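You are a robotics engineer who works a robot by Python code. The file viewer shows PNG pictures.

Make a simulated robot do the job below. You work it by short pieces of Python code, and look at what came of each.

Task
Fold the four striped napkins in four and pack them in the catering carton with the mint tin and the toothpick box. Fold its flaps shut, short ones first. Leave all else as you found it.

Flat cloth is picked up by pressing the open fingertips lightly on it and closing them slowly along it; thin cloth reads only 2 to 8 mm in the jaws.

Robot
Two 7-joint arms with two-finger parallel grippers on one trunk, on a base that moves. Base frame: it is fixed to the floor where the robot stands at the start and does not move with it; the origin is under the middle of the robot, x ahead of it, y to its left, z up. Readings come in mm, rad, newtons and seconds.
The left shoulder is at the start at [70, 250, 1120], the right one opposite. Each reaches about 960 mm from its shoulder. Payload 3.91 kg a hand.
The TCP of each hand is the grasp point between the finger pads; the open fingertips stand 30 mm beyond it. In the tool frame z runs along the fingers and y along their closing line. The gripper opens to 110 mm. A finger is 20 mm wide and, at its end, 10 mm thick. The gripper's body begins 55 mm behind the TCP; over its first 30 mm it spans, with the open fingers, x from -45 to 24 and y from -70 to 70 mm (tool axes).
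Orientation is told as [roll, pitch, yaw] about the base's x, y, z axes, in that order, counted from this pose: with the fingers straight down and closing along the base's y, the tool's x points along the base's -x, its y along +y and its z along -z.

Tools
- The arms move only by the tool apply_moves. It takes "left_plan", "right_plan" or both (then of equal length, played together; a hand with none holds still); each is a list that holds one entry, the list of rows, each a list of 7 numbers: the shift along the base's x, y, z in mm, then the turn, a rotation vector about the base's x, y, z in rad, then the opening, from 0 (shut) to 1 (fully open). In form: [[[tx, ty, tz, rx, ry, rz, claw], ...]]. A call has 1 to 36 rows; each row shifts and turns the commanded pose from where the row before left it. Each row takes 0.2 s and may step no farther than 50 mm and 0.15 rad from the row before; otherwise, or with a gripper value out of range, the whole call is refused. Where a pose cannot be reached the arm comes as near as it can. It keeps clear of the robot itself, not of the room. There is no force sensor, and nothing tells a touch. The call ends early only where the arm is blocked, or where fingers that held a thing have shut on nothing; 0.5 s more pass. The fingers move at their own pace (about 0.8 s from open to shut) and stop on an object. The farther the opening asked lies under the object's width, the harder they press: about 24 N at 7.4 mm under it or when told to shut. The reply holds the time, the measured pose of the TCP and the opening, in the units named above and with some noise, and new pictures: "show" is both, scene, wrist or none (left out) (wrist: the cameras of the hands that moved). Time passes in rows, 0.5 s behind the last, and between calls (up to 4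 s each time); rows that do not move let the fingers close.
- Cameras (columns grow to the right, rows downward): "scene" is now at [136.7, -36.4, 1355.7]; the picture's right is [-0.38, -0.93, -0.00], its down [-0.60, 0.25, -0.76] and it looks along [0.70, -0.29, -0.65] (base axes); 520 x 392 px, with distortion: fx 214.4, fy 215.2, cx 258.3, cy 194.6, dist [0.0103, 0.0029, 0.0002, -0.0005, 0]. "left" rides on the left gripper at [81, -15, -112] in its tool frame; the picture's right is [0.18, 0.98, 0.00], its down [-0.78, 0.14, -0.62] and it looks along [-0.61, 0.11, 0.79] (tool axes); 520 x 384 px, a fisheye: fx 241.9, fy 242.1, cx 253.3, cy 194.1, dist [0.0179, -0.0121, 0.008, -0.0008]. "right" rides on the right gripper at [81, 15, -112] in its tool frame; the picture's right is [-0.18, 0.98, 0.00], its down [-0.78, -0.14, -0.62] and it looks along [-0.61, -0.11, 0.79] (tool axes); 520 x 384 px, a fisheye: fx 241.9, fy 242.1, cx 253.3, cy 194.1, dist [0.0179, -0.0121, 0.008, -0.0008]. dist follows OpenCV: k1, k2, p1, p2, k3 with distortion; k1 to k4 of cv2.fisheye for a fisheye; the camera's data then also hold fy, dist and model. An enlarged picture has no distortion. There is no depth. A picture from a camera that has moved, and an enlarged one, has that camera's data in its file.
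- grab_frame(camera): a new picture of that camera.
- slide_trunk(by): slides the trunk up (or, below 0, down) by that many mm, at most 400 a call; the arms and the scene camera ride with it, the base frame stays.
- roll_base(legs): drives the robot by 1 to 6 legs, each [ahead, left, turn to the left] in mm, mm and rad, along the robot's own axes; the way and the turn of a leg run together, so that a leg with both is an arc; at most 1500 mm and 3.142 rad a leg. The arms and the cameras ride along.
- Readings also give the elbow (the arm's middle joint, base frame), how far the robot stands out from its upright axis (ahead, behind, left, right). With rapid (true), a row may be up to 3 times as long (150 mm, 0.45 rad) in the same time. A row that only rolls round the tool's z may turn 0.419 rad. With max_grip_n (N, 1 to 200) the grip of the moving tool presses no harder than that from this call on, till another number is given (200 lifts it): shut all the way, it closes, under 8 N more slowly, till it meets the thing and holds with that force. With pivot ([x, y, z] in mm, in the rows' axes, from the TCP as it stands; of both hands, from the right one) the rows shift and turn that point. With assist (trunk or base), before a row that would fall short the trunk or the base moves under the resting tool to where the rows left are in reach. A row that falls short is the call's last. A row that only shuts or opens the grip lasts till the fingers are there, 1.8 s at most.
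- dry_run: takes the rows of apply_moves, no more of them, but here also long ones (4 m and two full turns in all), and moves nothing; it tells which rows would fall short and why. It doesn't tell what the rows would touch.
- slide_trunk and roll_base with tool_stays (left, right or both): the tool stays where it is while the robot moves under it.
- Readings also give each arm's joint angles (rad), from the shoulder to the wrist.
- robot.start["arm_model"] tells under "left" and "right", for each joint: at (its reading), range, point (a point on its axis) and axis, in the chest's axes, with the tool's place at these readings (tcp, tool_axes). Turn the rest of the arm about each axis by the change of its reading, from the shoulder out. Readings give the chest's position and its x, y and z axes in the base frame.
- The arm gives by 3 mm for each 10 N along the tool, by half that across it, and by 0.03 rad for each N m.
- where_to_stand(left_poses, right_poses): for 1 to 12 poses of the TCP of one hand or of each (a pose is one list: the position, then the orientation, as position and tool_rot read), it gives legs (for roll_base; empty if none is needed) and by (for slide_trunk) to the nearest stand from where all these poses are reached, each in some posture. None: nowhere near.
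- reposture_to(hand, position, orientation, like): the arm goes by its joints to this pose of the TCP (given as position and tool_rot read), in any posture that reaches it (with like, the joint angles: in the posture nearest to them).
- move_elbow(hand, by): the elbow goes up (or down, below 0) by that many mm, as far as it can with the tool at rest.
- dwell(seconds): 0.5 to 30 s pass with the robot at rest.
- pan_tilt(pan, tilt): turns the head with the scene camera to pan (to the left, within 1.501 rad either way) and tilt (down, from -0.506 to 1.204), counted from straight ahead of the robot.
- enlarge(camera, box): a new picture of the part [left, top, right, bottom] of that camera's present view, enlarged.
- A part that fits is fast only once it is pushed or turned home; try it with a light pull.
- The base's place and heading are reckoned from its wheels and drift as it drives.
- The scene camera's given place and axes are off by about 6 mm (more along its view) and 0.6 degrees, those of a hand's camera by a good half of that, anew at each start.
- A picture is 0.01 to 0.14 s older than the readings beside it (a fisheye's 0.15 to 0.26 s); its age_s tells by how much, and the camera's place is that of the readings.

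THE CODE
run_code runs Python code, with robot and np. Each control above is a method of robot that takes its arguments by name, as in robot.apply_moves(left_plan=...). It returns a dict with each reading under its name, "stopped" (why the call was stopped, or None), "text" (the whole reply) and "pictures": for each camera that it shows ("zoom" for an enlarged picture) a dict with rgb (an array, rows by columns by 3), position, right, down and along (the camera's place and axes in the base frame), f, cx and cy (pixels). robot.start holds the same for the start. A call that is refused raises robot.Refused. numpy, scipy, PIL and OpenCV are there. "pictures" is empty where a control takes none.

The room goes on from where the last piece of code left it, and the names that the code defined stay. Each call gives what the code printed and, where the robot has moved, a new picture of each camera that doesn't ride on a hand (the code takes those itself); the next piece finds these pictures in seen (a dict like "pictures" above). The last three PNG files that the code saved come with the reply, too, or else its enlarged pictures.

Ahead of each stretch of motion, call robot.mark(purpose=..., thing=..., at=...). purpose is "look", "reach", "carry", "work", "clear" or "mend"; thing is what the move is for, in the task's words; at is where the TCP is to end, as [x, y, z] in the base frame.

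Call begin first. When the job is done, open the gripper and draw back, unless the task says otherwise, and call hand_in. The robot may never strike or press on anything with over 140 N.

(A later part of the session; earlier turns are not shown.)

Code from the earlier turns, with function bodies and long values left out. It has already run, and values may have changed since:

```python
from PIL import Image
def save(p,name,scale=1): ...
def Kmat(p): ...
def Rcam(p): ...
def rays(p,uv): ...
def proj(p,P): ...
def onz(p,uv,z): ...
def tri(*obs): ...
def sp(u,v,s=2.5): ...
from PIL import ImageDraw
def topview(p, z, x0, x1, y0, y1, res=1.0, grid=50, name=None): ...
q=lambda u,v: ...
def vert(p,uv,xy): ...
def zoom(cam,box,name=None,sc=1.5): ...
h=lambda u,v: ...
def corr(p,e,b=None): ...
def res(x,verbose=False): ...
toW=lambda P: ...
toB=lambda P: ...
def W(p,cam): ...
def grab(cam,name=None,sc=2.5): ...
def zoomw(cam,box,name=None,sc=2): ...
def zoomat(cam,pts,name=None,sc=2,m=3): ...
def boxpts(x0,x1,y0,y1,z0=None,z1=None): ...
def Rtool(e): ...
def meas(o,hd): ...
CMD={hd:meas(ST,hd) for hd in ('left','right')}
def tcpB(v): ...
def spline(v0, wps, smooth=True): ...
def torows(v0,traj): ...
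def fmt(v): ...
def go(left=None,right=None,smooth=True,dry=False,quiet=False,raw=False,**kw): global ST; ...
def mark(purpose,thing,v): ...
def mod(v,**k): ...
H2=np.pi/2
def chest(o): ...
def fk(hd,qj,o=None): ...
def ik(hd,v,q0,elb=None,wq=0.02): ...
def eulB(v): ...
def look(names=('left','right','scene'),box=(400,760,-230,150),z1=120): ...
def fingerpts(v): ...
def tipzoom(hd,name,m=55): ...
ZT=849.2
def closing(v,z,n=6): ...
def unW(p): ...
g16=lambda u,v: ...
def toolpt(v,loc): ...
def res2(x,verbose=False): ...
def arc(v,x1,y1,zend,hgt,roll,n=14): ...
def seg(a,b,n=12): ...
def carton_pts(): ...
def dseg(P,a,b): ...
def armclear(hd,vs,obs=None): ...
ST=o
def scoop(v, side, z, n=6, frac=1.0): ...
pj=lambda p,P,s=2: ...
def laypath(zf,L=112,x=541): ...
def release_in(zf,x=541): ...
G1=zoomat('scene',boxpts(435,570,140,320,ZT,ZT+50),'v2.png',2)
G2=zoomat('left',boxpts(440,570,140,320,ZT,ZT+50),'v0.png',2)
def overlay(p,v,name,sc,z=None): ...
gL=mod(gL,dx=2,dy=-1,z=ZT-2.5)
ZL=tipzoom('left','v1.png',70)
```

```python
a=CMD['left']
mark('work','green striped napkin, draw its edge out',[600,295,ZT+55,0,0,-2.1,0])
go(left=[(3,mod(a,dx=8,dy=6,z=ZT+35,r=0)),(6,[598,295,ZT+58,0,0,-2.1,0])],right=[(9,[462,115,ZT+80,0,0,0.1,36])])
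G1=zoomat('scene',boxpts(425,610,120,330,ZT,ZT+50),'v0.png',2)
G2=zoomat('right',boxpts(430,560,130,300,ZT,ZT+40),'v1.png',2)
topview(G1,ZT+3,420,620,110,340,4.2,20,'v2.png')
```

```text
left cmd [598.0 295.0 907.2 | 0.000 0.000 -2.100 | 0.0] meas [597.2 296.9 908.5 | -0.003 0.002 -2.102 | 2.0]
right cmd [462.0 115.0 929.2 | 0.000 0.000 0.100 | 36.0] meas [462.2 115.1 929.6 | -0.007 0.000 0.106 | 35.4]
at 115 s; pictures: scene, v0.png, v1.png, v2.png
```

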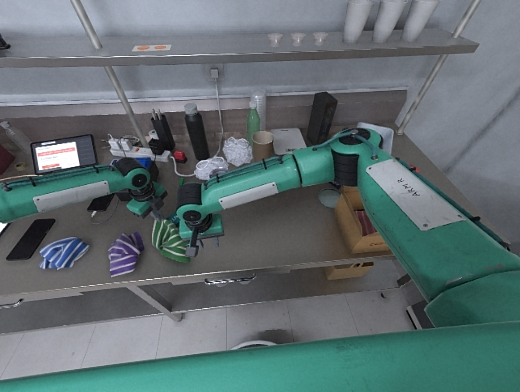

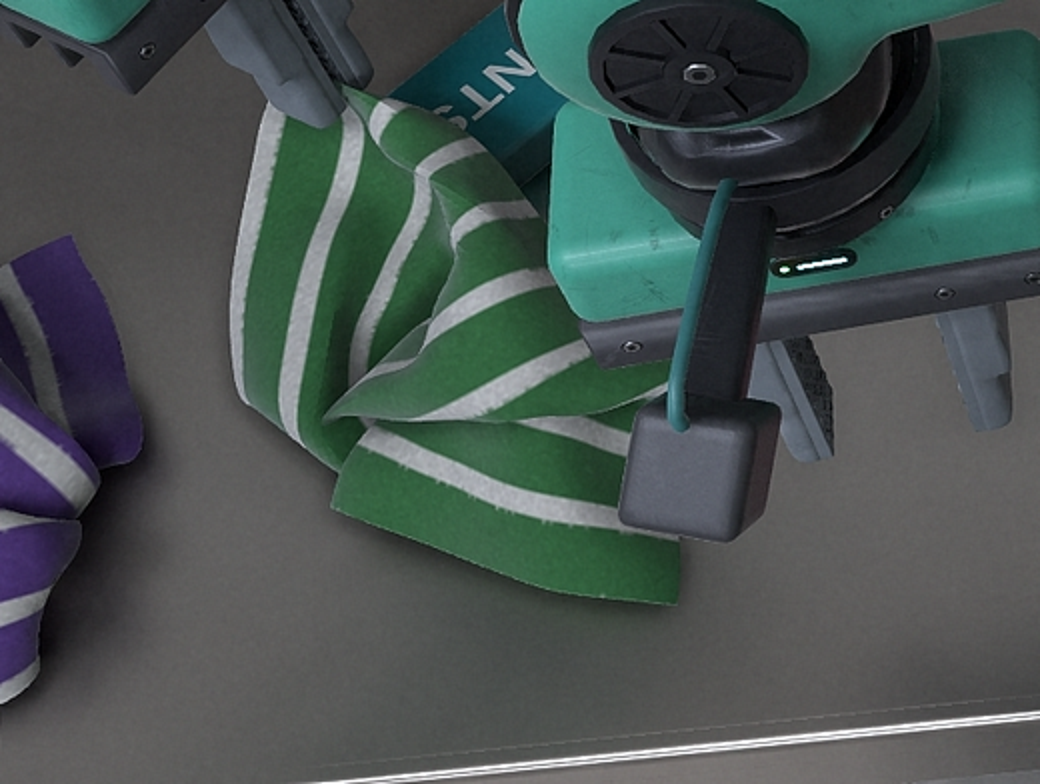

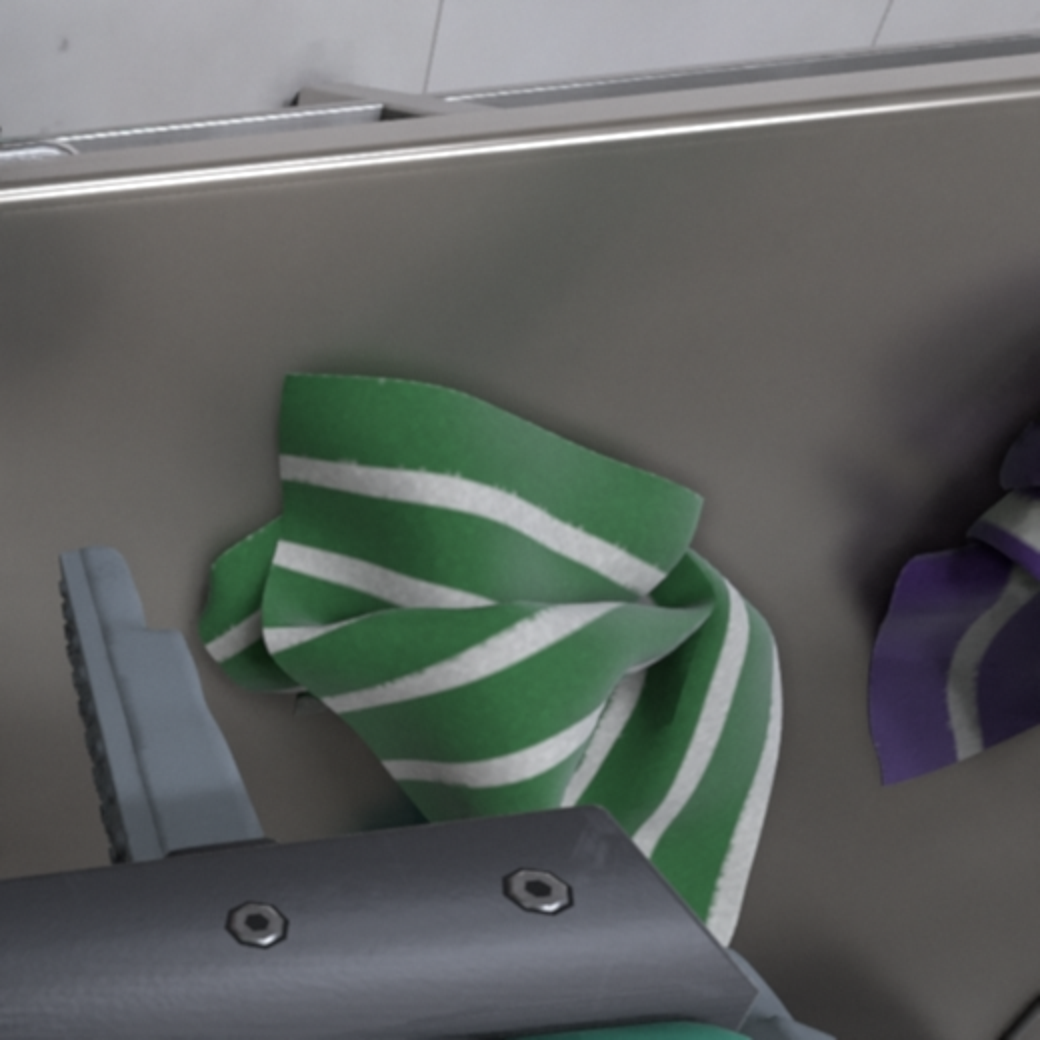

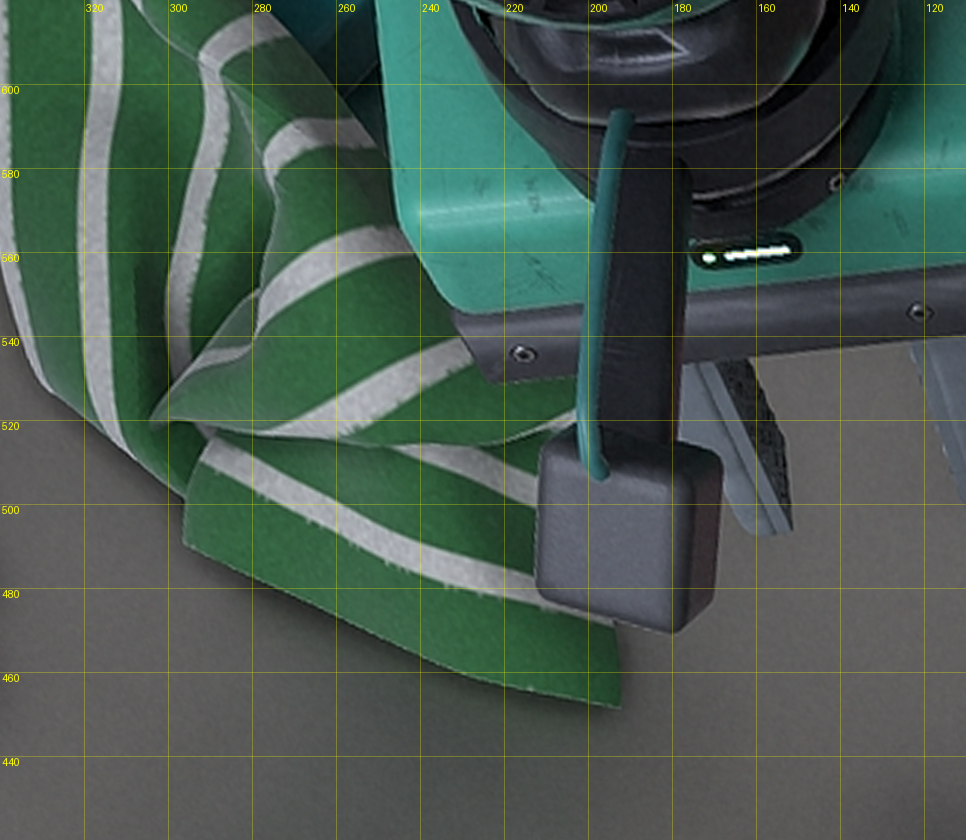

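```python
print(tri((G1,h(677,605)),(G2,h(286,374))), onz(G2,[h(280,465),h(213,567),h(280,518),h(440,388)],ZT+3))
c=tri((G1,h(677,605)),(G2,h(286,374)))[0]
def cornergrip(c,yaw,side,bite=27,off=16,gap=36):
    # side=+1: the tool's +y finger is the outer one; the camera side (tool +x) points out past the corner
    R=Rtool([0,0,yaw]); p_=np.array([c[0],c[1],0])-off*R[:,0]+side*R[:,1]*(gap/2-bite)
    return np.array([p_[0],p_[1],ZT-2.2,-0.02*side,0,yaw,gap])
gR=cornergrip(c,-0.12,-1); print(fmt(gR))
mark('reach','green striped napkin, green corner',gR)
go(right=[(4,mod(gR,z=ZT+40,dy=-10)),(2,mod(gR,z=ZT+10)),(2,gR)])
ZR=tipzoom('right','v0.png',70)
go(right=scoop(gR,-1,gR[2],frac=0.8),raw=True)
ZR=tipzoom('right','v1.png',70)
```

```text
(array([444. , 187. , 867.4]), [0.7, 0.7]) [[470.1 193.1 852.2]
 [496.5 179.7 852.2]
 [484.  195.1 852.2]
 [454.4 227.1 852.2]]
[461.0 194.0 847.0 | 0.020 0.000 -0.120 | 36.0]
right cmd [461.0 194.0 847.0 | 0.020 0.000 -0.120 | 36.0] meas [461.2 193.9 850.3 | 0.016 -0.004 -0.114 | 35.0]
right cmd [462.5 206.7 847.0 | 0.020 0.000 -0.120 | 0.0] meas [463.1 206.2 850.5 | 0.016 -0.002 -0.116 | 0.0]
at 123 s; pictures: scene, v0.png, v1.png
```

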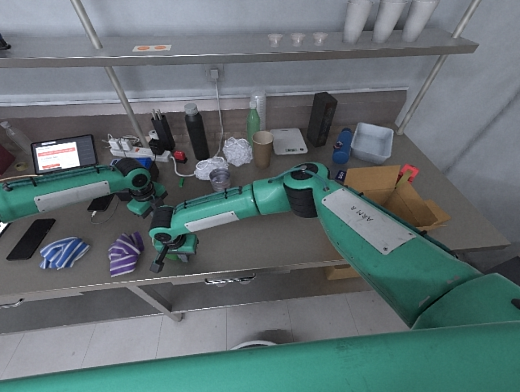

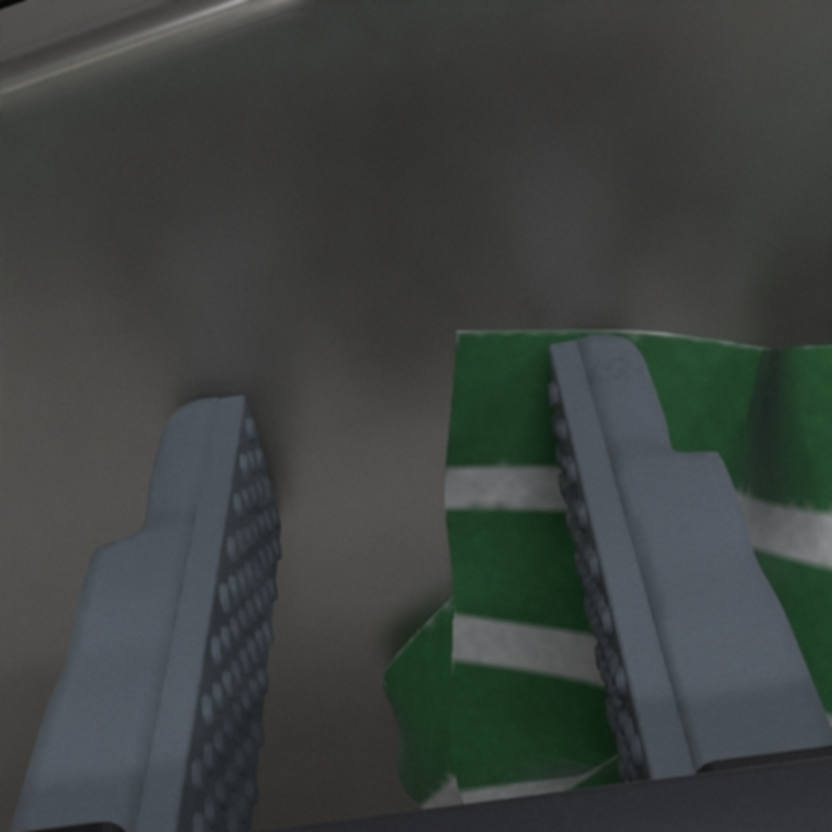

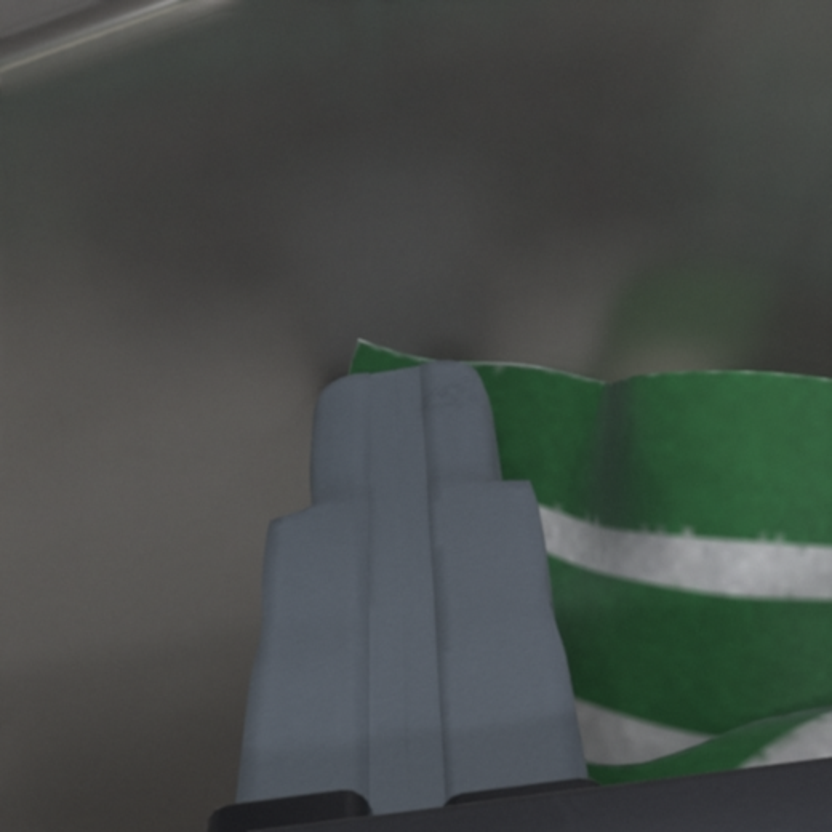

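```python
c=onz(ZR,[g16(358,339)],ZT+2)[0]; print(c)
gR=cornergrip(c,-0.08,-1,bite=31,off=17,gap=40); gR[3]=0.035; print(fmt(gR))
mark('mend','green striped napkin, green corner',gR)
b=CMD['right']
go(right=[(2,mod(b,z=ZT+16,g=12)),(2,mod(gR,z=ZT+20)),(3,gR)])
ZR=tipzoom('right','v0.png',70)
```

```text
[447.8 204.  851.2]
[465.7 213.6 847.0 | 0.035 0.000 -0.080 | 40.0]
right cmd [465.7 213.6 847.0 | 0.035 0.000 -0.080 | 40.0] meas [466.6 213.3 850.3 | 0.037 -0.002 -0.081 | 40.1]
at 125 s; pictures: scene, v0.png
```

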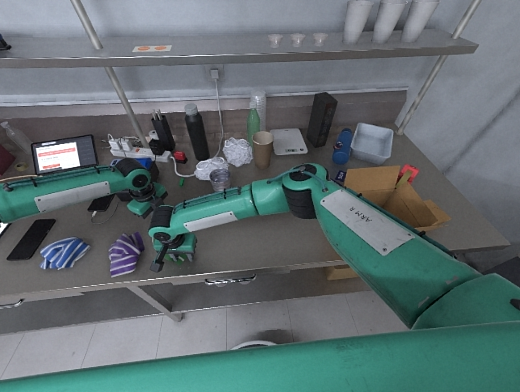

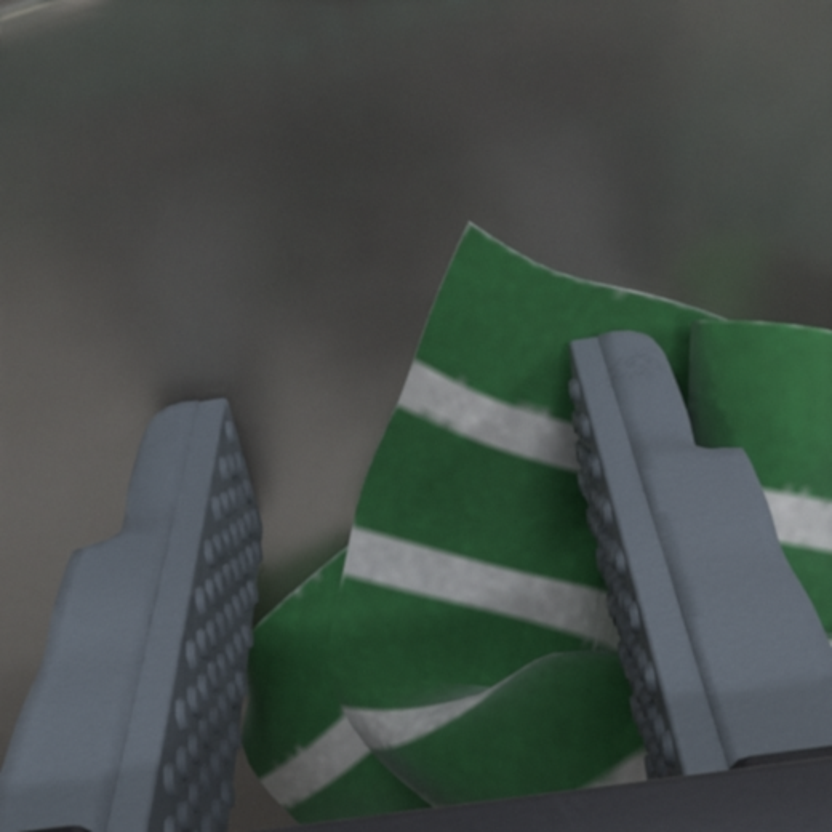

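```python
gR2=mod(gR,r=0.065,z=ZT-2.8)
go(right=scoop(gR2,-1,gR2[2],frac=0.5,n=7),raw=True)
ZR=tipzoom('right','v1.png',70)
```

```text
right cmd [466.4 222.6 846.4 | 0.065 0.000 -0.080 | 0.0] meas [466.8 222.1 850.9 | 0.065 -0.007 -0.081 | 2.0]
at 127 s; pictures: scene, v1.png
```

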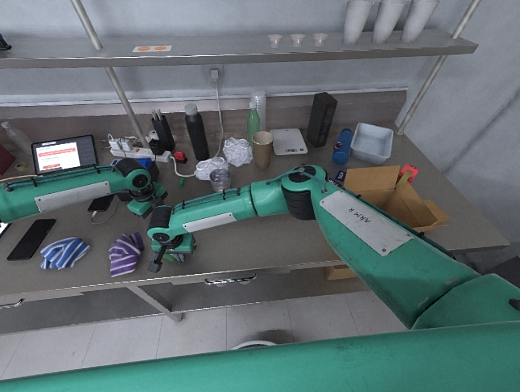

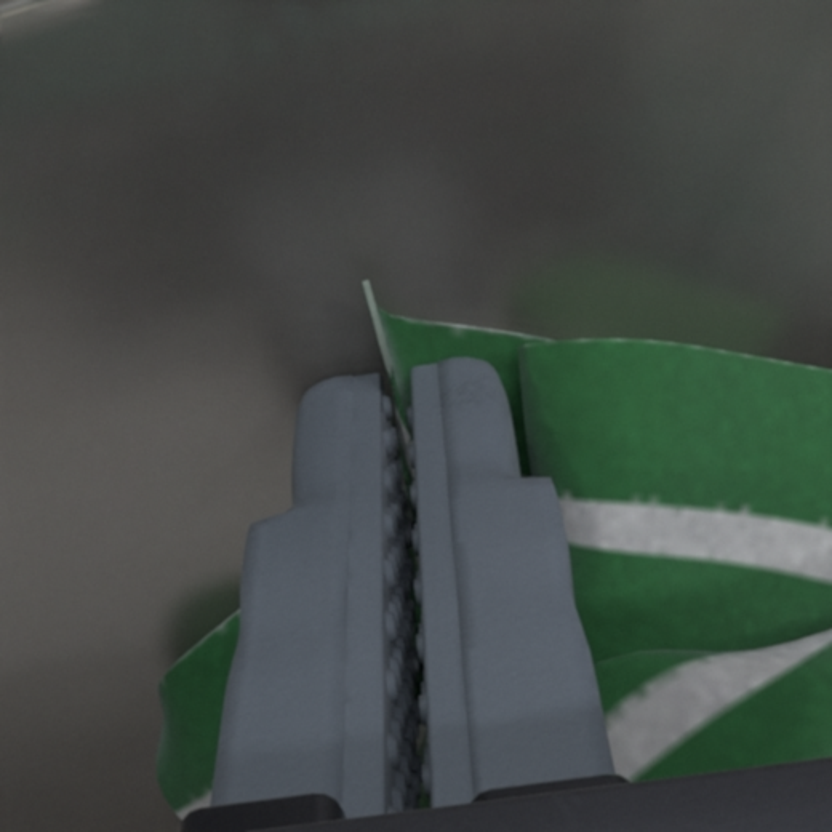

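```python
def pair(mid,ang,L,dz=0,dyl=0,dyr=0,roll=0):
    d=np.array([np.cos(ang),np.sin(ang),0])*L/2+[0,0,dz/2]; m=np.array(mid,float)
    return np.r_[m+d,roll,0,ang-np.pi+dyl,0],np.r_[m-d,-roll,0,ang+dyr,0]
K=[(5,pair([528,252,965],0.62,170,20,0.45,-0.35)),(6,pair([490,175,1085],1.05,198,0,0.22,-0.15)),(9,pair([395,-40,1105],H2,210))]
mark('work','green striped napkin, spread it',K[-1][1][1])
go(left=[(n,k[0]) for n,k in K],right=[(n,k[1]) for n,k in K],dry=True)
go(left=[(n,k[0]) for n,k in K],right=[(n,k[1]) for n,k in K])
V={c:grab(c,'v%d.png'%i,2) for i,c in enumerate(('left','right'))}
C=zoomat('scene',boxpts(380,460,-190,110,850,1130),'v2.png',2)
print(ST['left_joint angles'],ST['right_joint angles'])
```

```text
left n 20 max step 33.6 0.041
right n 20 max step 33.6 0.114
every row is in reach
left cmd [395.0 65.0 1105.0 | 0.000 0.000 -1.571 | 0.0] meas [392.9 60.4 1107.3 | -0.002 -0.019 -1.575 | 2.0]
right cmd [395.0 -145.0 1105.0 | 0.000 0.000 1.571 | 0.0] meas [393.4 -143.7 1106.5 | -0.009 -0.025 1.580 | 2.0]
[1.655, 0.524, -1.625, 2.253, 1.614, -1.494, 0.15] [1.674, 0.785, -1.653, 2.36, 1.604, -1.489, -0.009]
at 132 s; pictures: scene, v0.png, v1.png, v2.png
```

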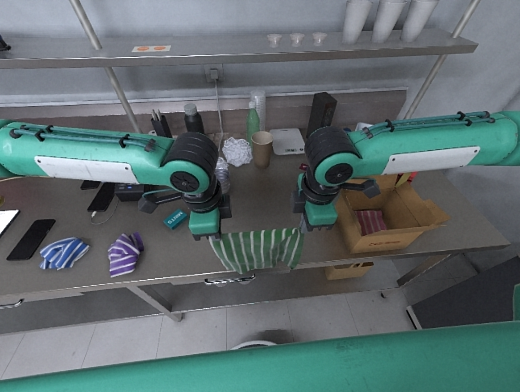

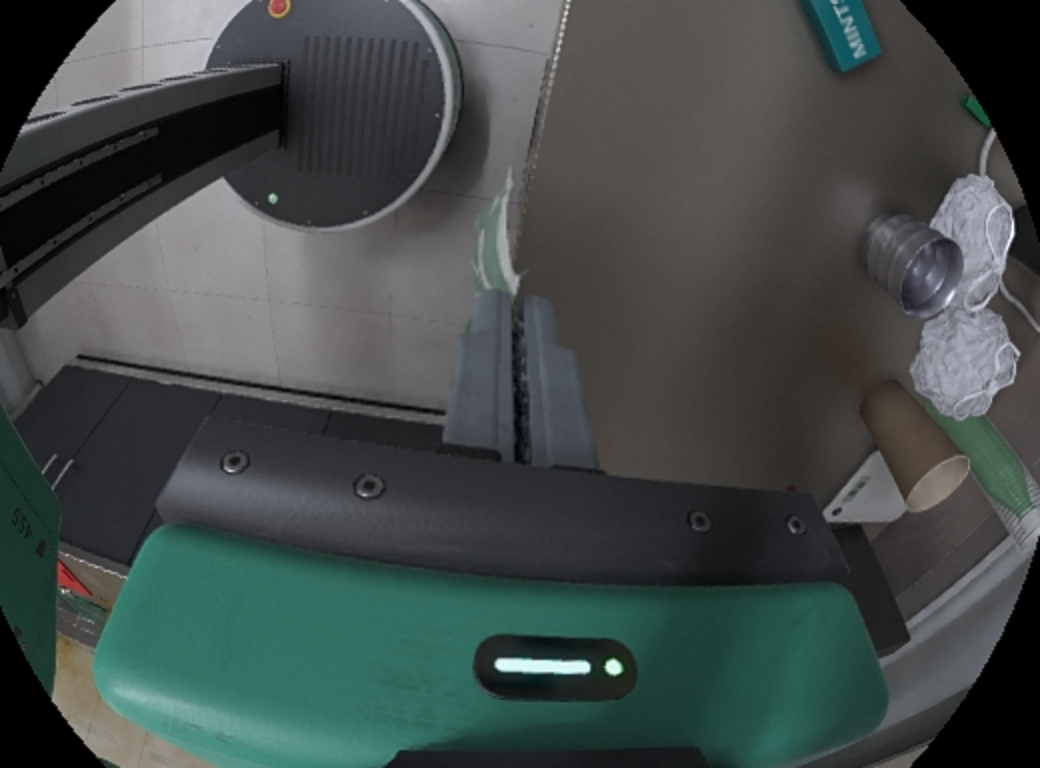

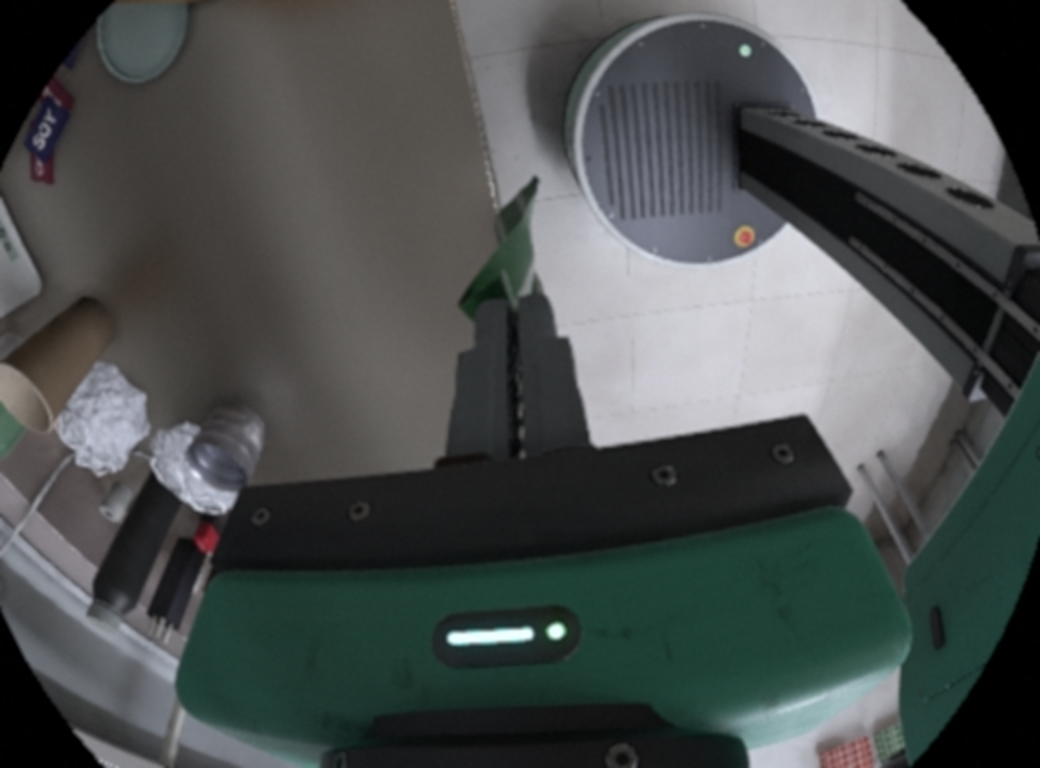

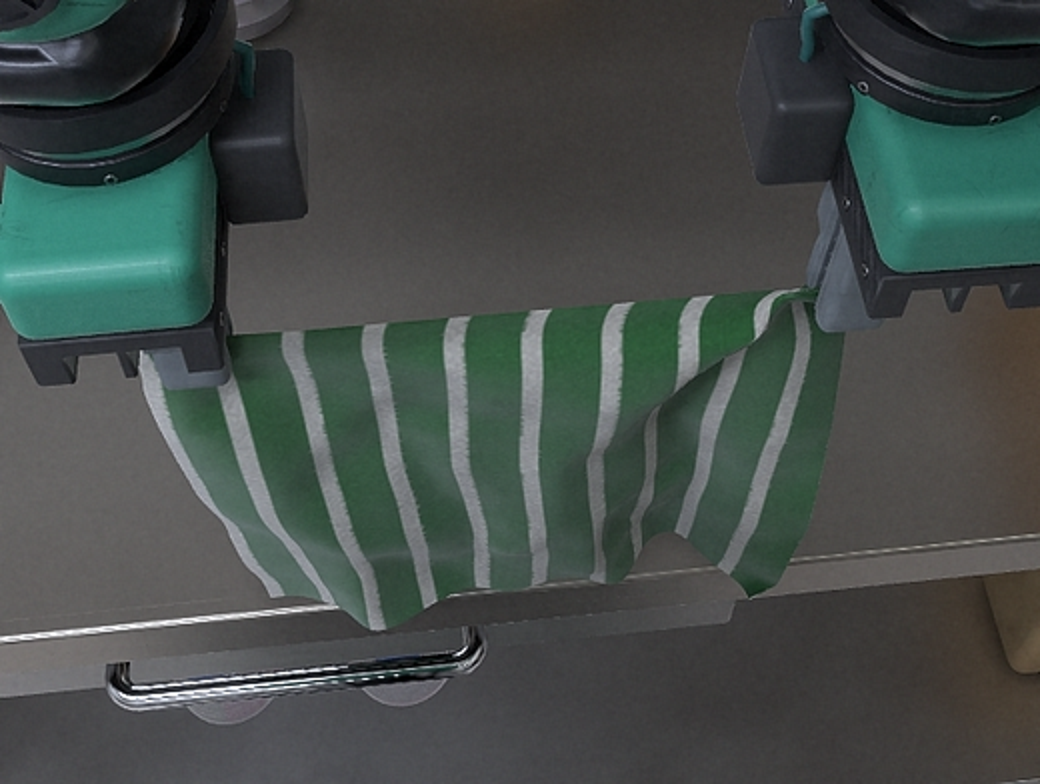

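```python
C=zoomat('scene',boxpts(370,420,-170,-80,1050,1130),'v2.png',2)
ZR=tipzoom('right','v1.png',50)
```

```text
at 132 s; pictures: v2.png, v1.png
```

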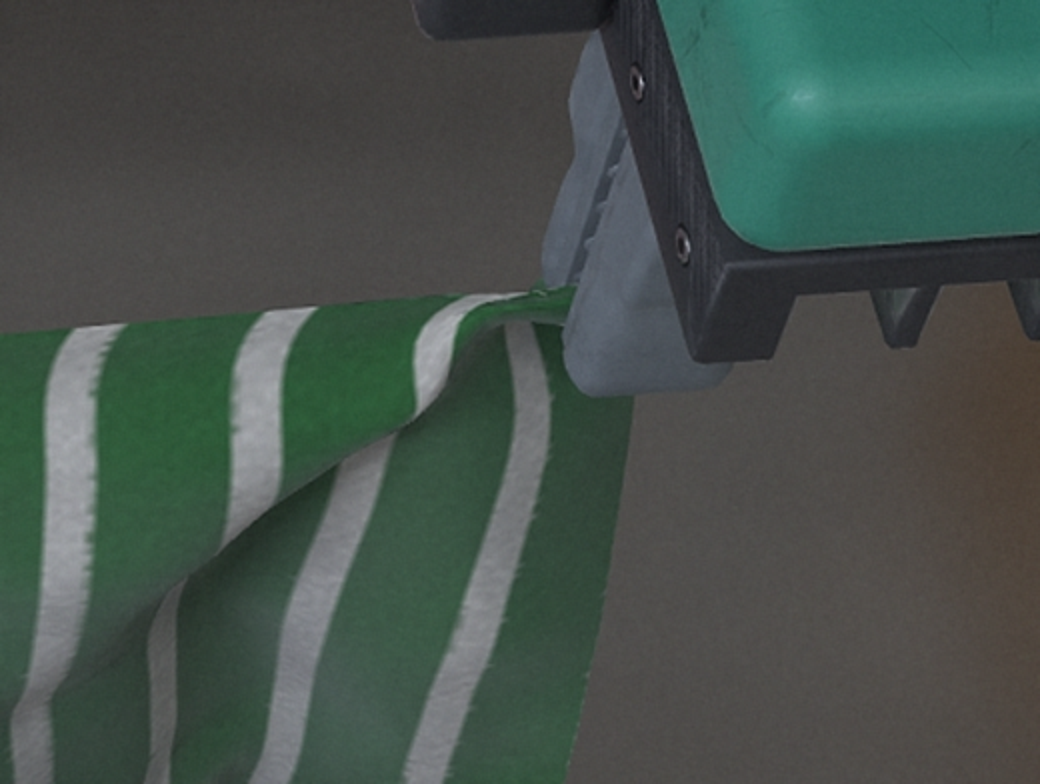

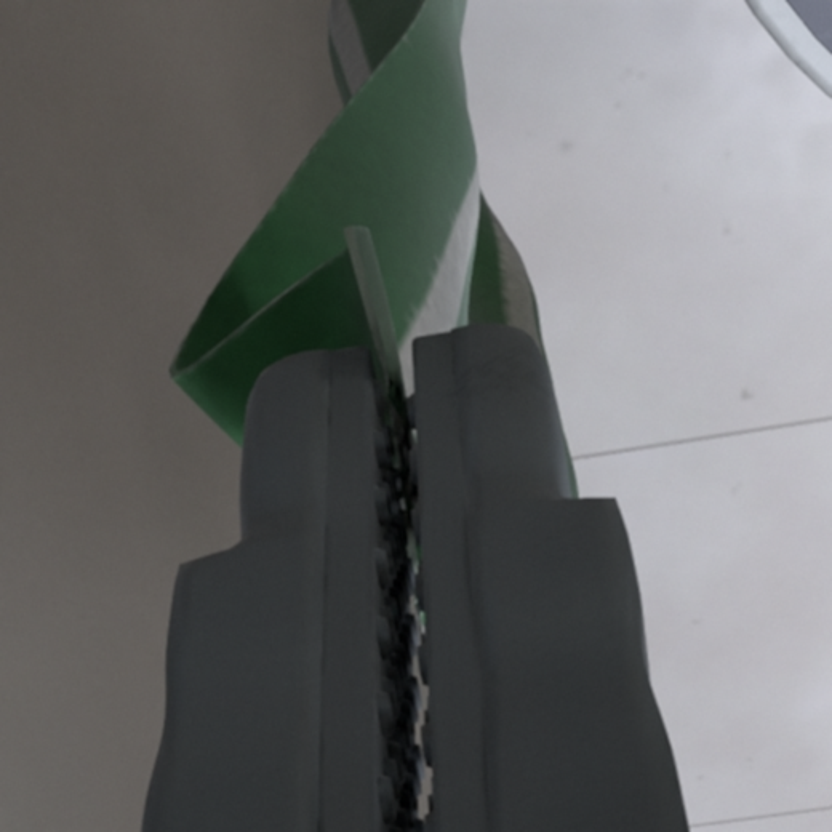

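```python
def drape(L,y=-40,xe=668,ze=48):
    return [(4,pair([398,y,ZT+200],H2,L)),(4,pair([465,y,ZT+150],H2,L)),(5,pair([585,y,ZT+85],H2,L)),(5,pair([xe,y,ZT+ze],H2,L))]
K=drape(201)
mark('work','green striped napkin, lay it flat',K[-1][1][1])
go(left=[(n,k[0]) for n,k in K],right=[(n,k[1]) for n,k in K])
V=look(box=(420,720,-200,120),z1=40)
```

```text
left cmd [668.0 60.5 897.2 | 0.000 0.000 -1.571 | 0.0] meas [666.7 58.7 899.6 | -0.003 -0.006 -1.575 | 2.0]
right cmd [668.0 -140.5 897.2 | 0.000 0.000 1.571 | 0.0] meas [667.2 -139.9 898.1 | -0.004 -0.011 1.577 | 2.0]
at 136 s; pictures: scene, v0.png, v1.png, v2.png
```

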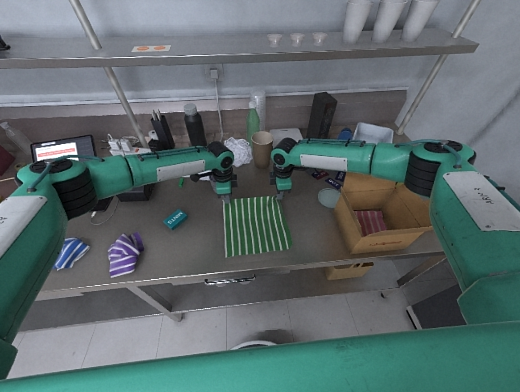

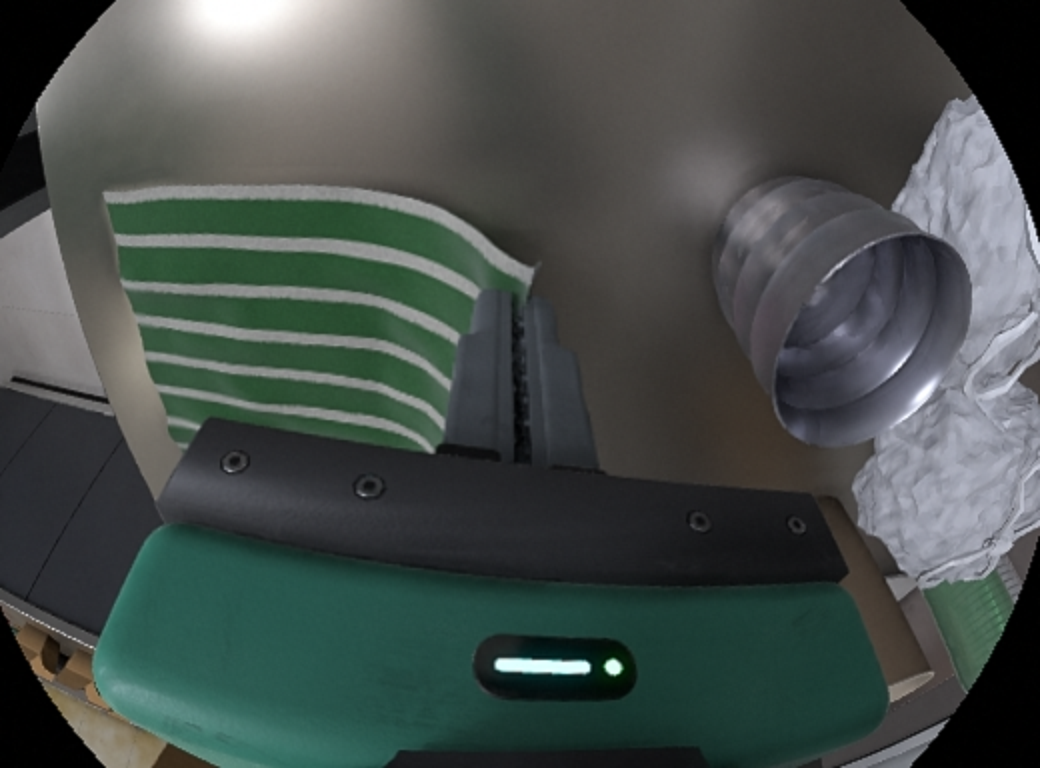

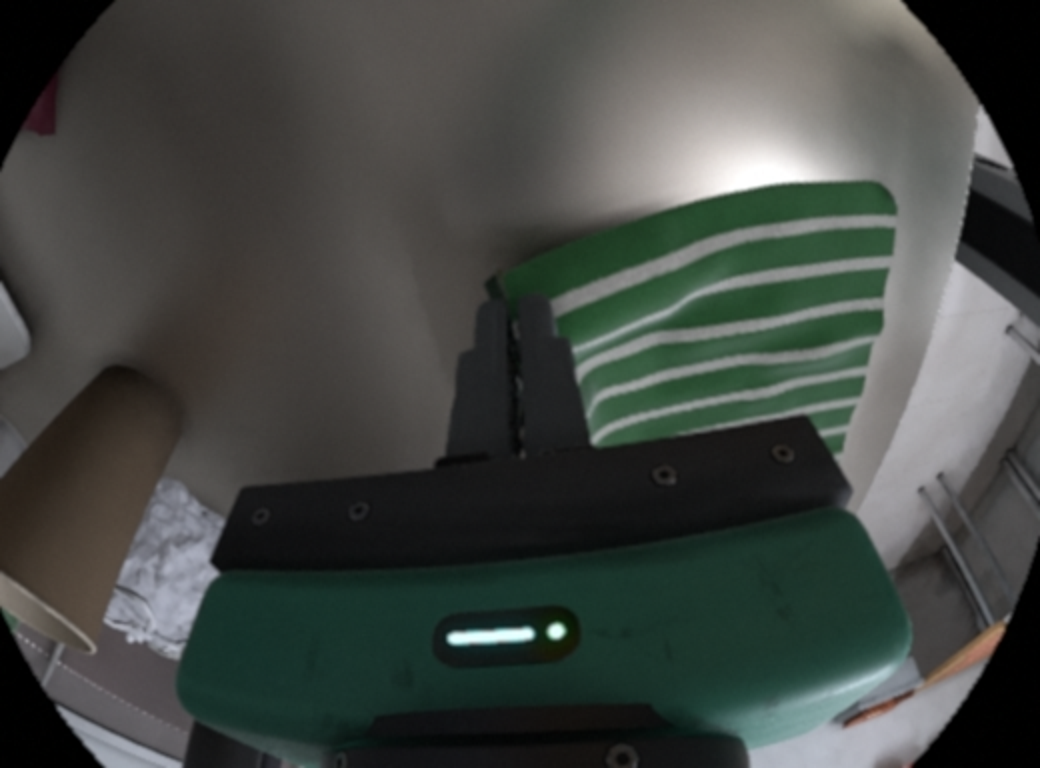

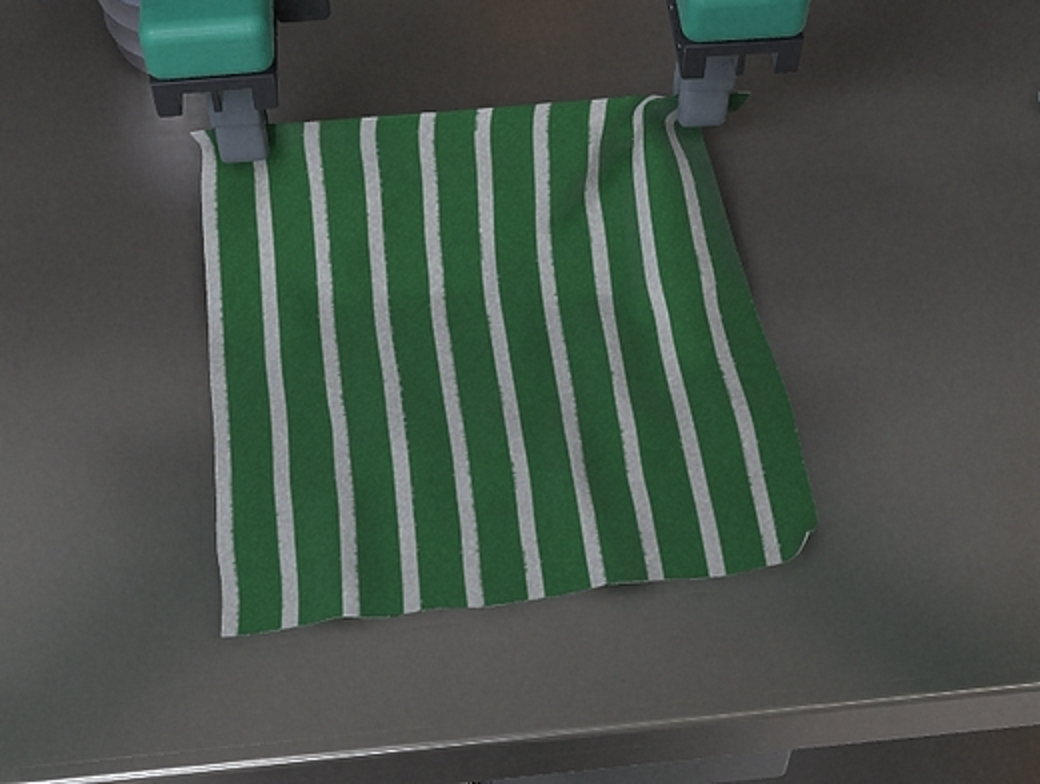

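```python
N=onz(V['scene'],[h(221,637),h(520,601),h(780,563),h(818,528)],ZT+1); print(N)
def foldback(xl,yl,xr,yr,roll=0.75,zend=12,hgt=48,n=13):
    out={}
    for hd,x1,y1,sg in (('left',xl,yl,1),('right',xr,yr,-1)):
        v=CMD[hd]; out[hd]=[(4,mod(v,x=v[0]-0.33*(v[0]-x1),y=v[1]+(y1-v[1])*.33,z=ZT+80,r=sg*roll*0.3)),(4,mod(v,x=v[0]-0.72*(v[0]-x1),y=v[1]+(y1-v[1])*.72,z=ZT+68,r=sg*roll*0.68)),(5,mod(v,x=x1,y=y1,z=ZT+zend,r=sg*roll))]
    return out
F=foldback(N[0,0]+24,N[0,1]-20,N[2,0]+21,N[0,1]-20-201)
print(fmt(F['left'][-1][1]),fmt(F['right'][-1][1]))
armclear('right',[w[1] for w in F['right']])
```

```text
[[ 461.8   74.5  850.2]
 [ 466.   -42.1  850.2]
 [ 472.6 -146.5  850.2]
 [ 486.2 -164.5  850.2]]
[485.8 54.5 861.2 | 0.750 0.000 -1.571 | 0.0] [493.6 -146.5 861.2 | -0.750 0.000 1.571 | 0.0]
[610.4 -142.5 929.2 | -0.225 0.000 1.571 | 0.0] q [1.39, 0.61, -1.79, 1.74, 1.14, -1.2, -0.32] err 0.0 elbow [ 407. -461. 1254.] axis dist fore 173 upper 203 wrist 192
[542.4 -144.8 917.2 | -0.510 0.000 1.571 | 0.0] q [1.26, 0.71, -1.82, 2.06, 0.6, -1.27, 0.03] err 0.0 elbow [ 373. -494. 1218.] axis dist fore 119 upper 170 wrist 191
[493.6 -146.5 861.2 | -0.750 0.000 1.571 | 0.0] q [1.05, 0.7, -1.93, 2.11, 0.05, -1.36, 0.26] err 0.0 elbow [ 345. -492. 1156.] axis dist fore 77 upper 121 wrist 201
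at 136 s; pictures: none, as the robot has not moved
```

```python
F=foldback(486,54,494,-147,roll=0.7)
mark('work','green striped napkin, first fold',F['right'][-1][1])
go(**F)
ZL=tipzoom('left','v0.png',100); ZR=tipzoom('right','v1.png',100)
C=zoomat('scene',boxpts(420,680,-200,110,ZT,ZT+40),'v2.png',2)
```

```text
left cmd [486.0 54.0 861.2 | 0.700 0.000 -1.571 | 0.0] meas [484.5 51.6 863.9 | 0.700 -0.012 -1.574 | 2.0]
right cmd [494.0 -147.0 861.2 | -0.700 0.000 1.571 | 0.0] meas [493.4 -146.5 863.5 | -0.704 -0.005 1.581 | 2.0]
at 139 s; pictures: scene, v0.png, v1.png, v2.png
```

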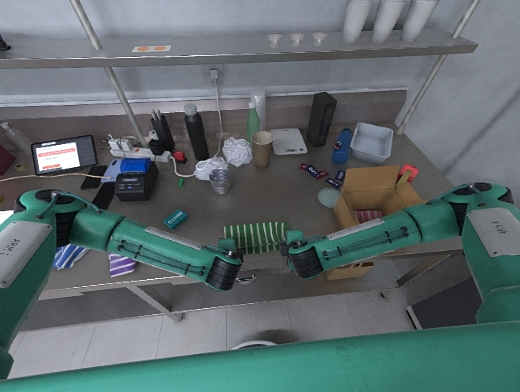

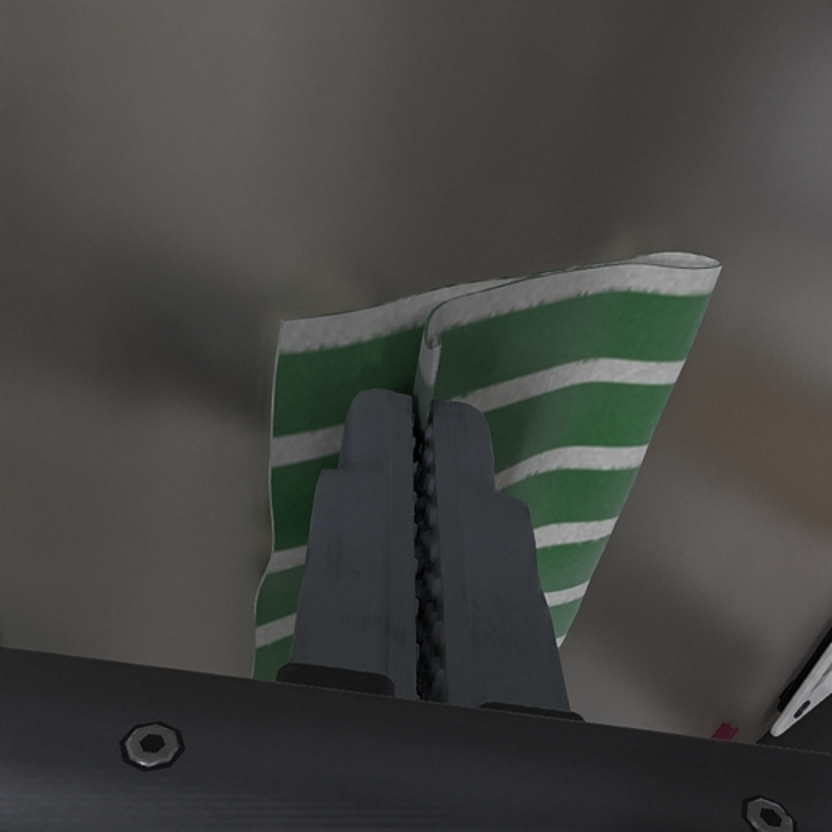

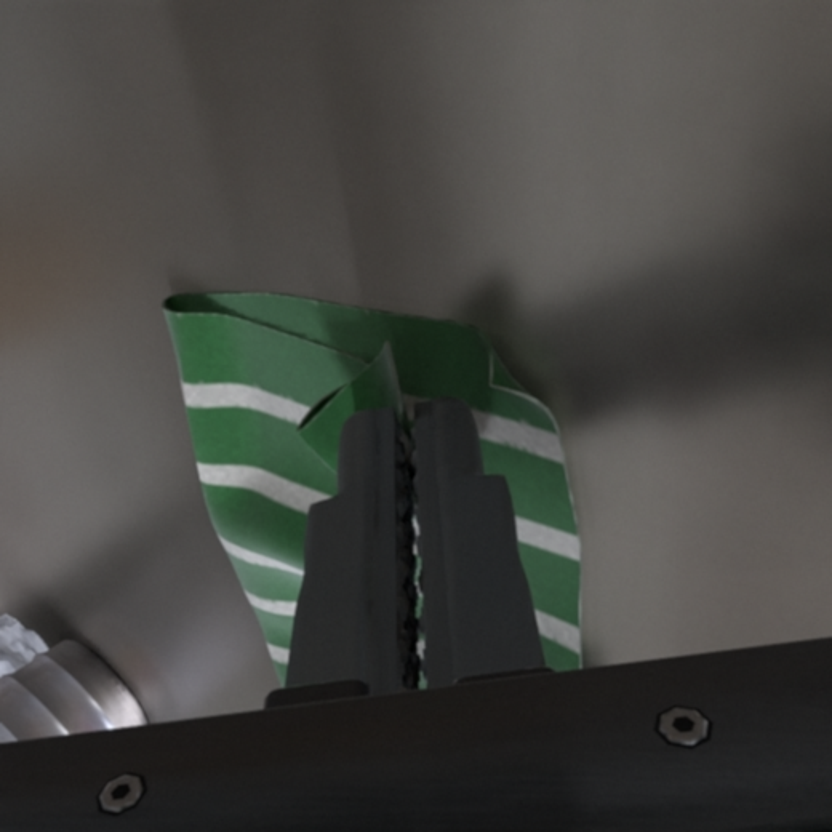

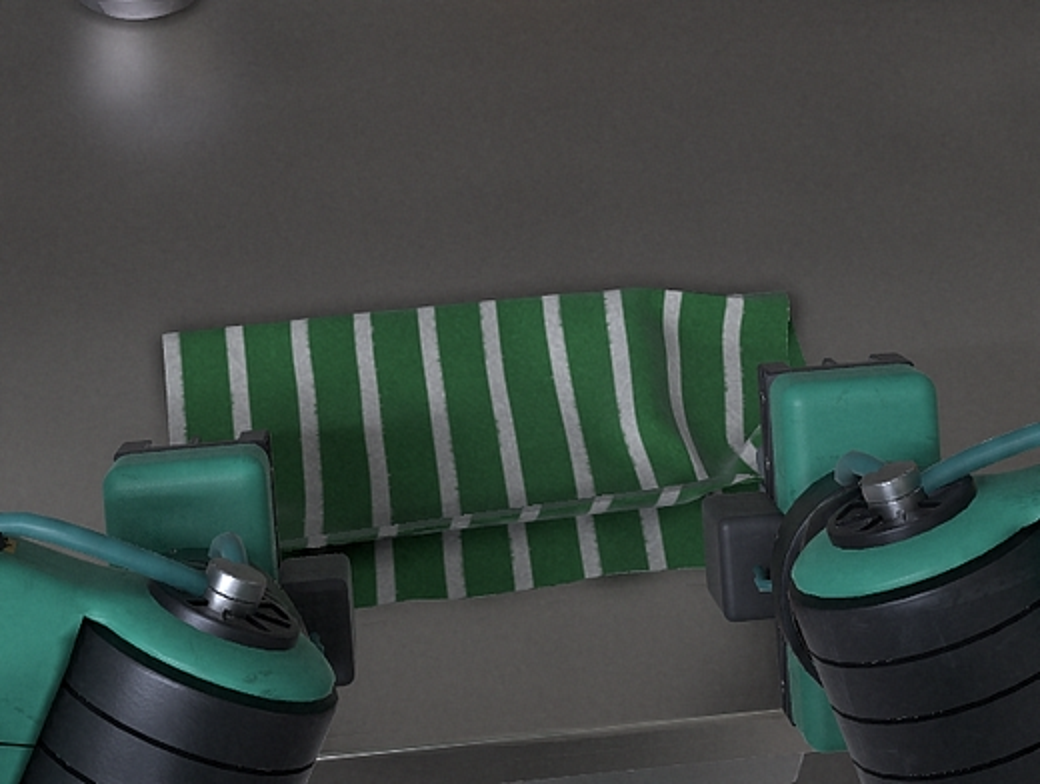

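```python
print('crease',onz(C,[h(163,334),h(480,301),h(788,293)],ZT+5),'near',onz(C,[h(360,606),h(690,569)],ZT+1),onz(ZL,[g16(280,319)],ZT+1))
def stroke1(v,sg):
    return [(2,mod(v,dx=-9,z=ZT+14,r=sg*0.44,g=26)),(3,mod(v,dx=-27,z=ZT+6.5,r=sg*0.1,g=30)),(3,mod(v,dx=-54,z=ZT+3,r=0,g=32)),(2,mod(v,dx=-58,z=ZT+48,r=0,g=34))]
a,b=CMD['left'],CMD['right']
mark('clear','green striped napkin',stroke1(b,-1)[-1][1])
go(left=stroke1(a,1),right=stroke1(b,-1))
ZL=grab('left','v0.png',2); ZR=grab('right','v1.png',2)
C=zoomat('scene',boxpts(420,620,-200,110,ZT,ZT+20),'v2.png',2)
```

```text
crease [[ 581.7   80.2  854.2]
 [ 585.5  -43.5  854.2]
 [ 578.1 -164.6  854.2]] near [[ 464.5    9.7  850.2]
 [ 467.7 -109.   850.2]] [[461.8  73.5 850.2]]
left cmd [428.0 54.0 897.2 | 0.000 0.000 -1.571 | 34.0] meas [427.2 55.4 897.8 | 0.002 0.002 -1.571 | 35.0]
right cmd [436.0 -147.0 897.2 | 0.000 0.000 1.571 | 34.0] meas [436.1 -147.5 897.9 | -0.005 0.000 1.574 | 35.0]
at 143 s; pictures: scene, v0.png, v1.png, v2.png
```

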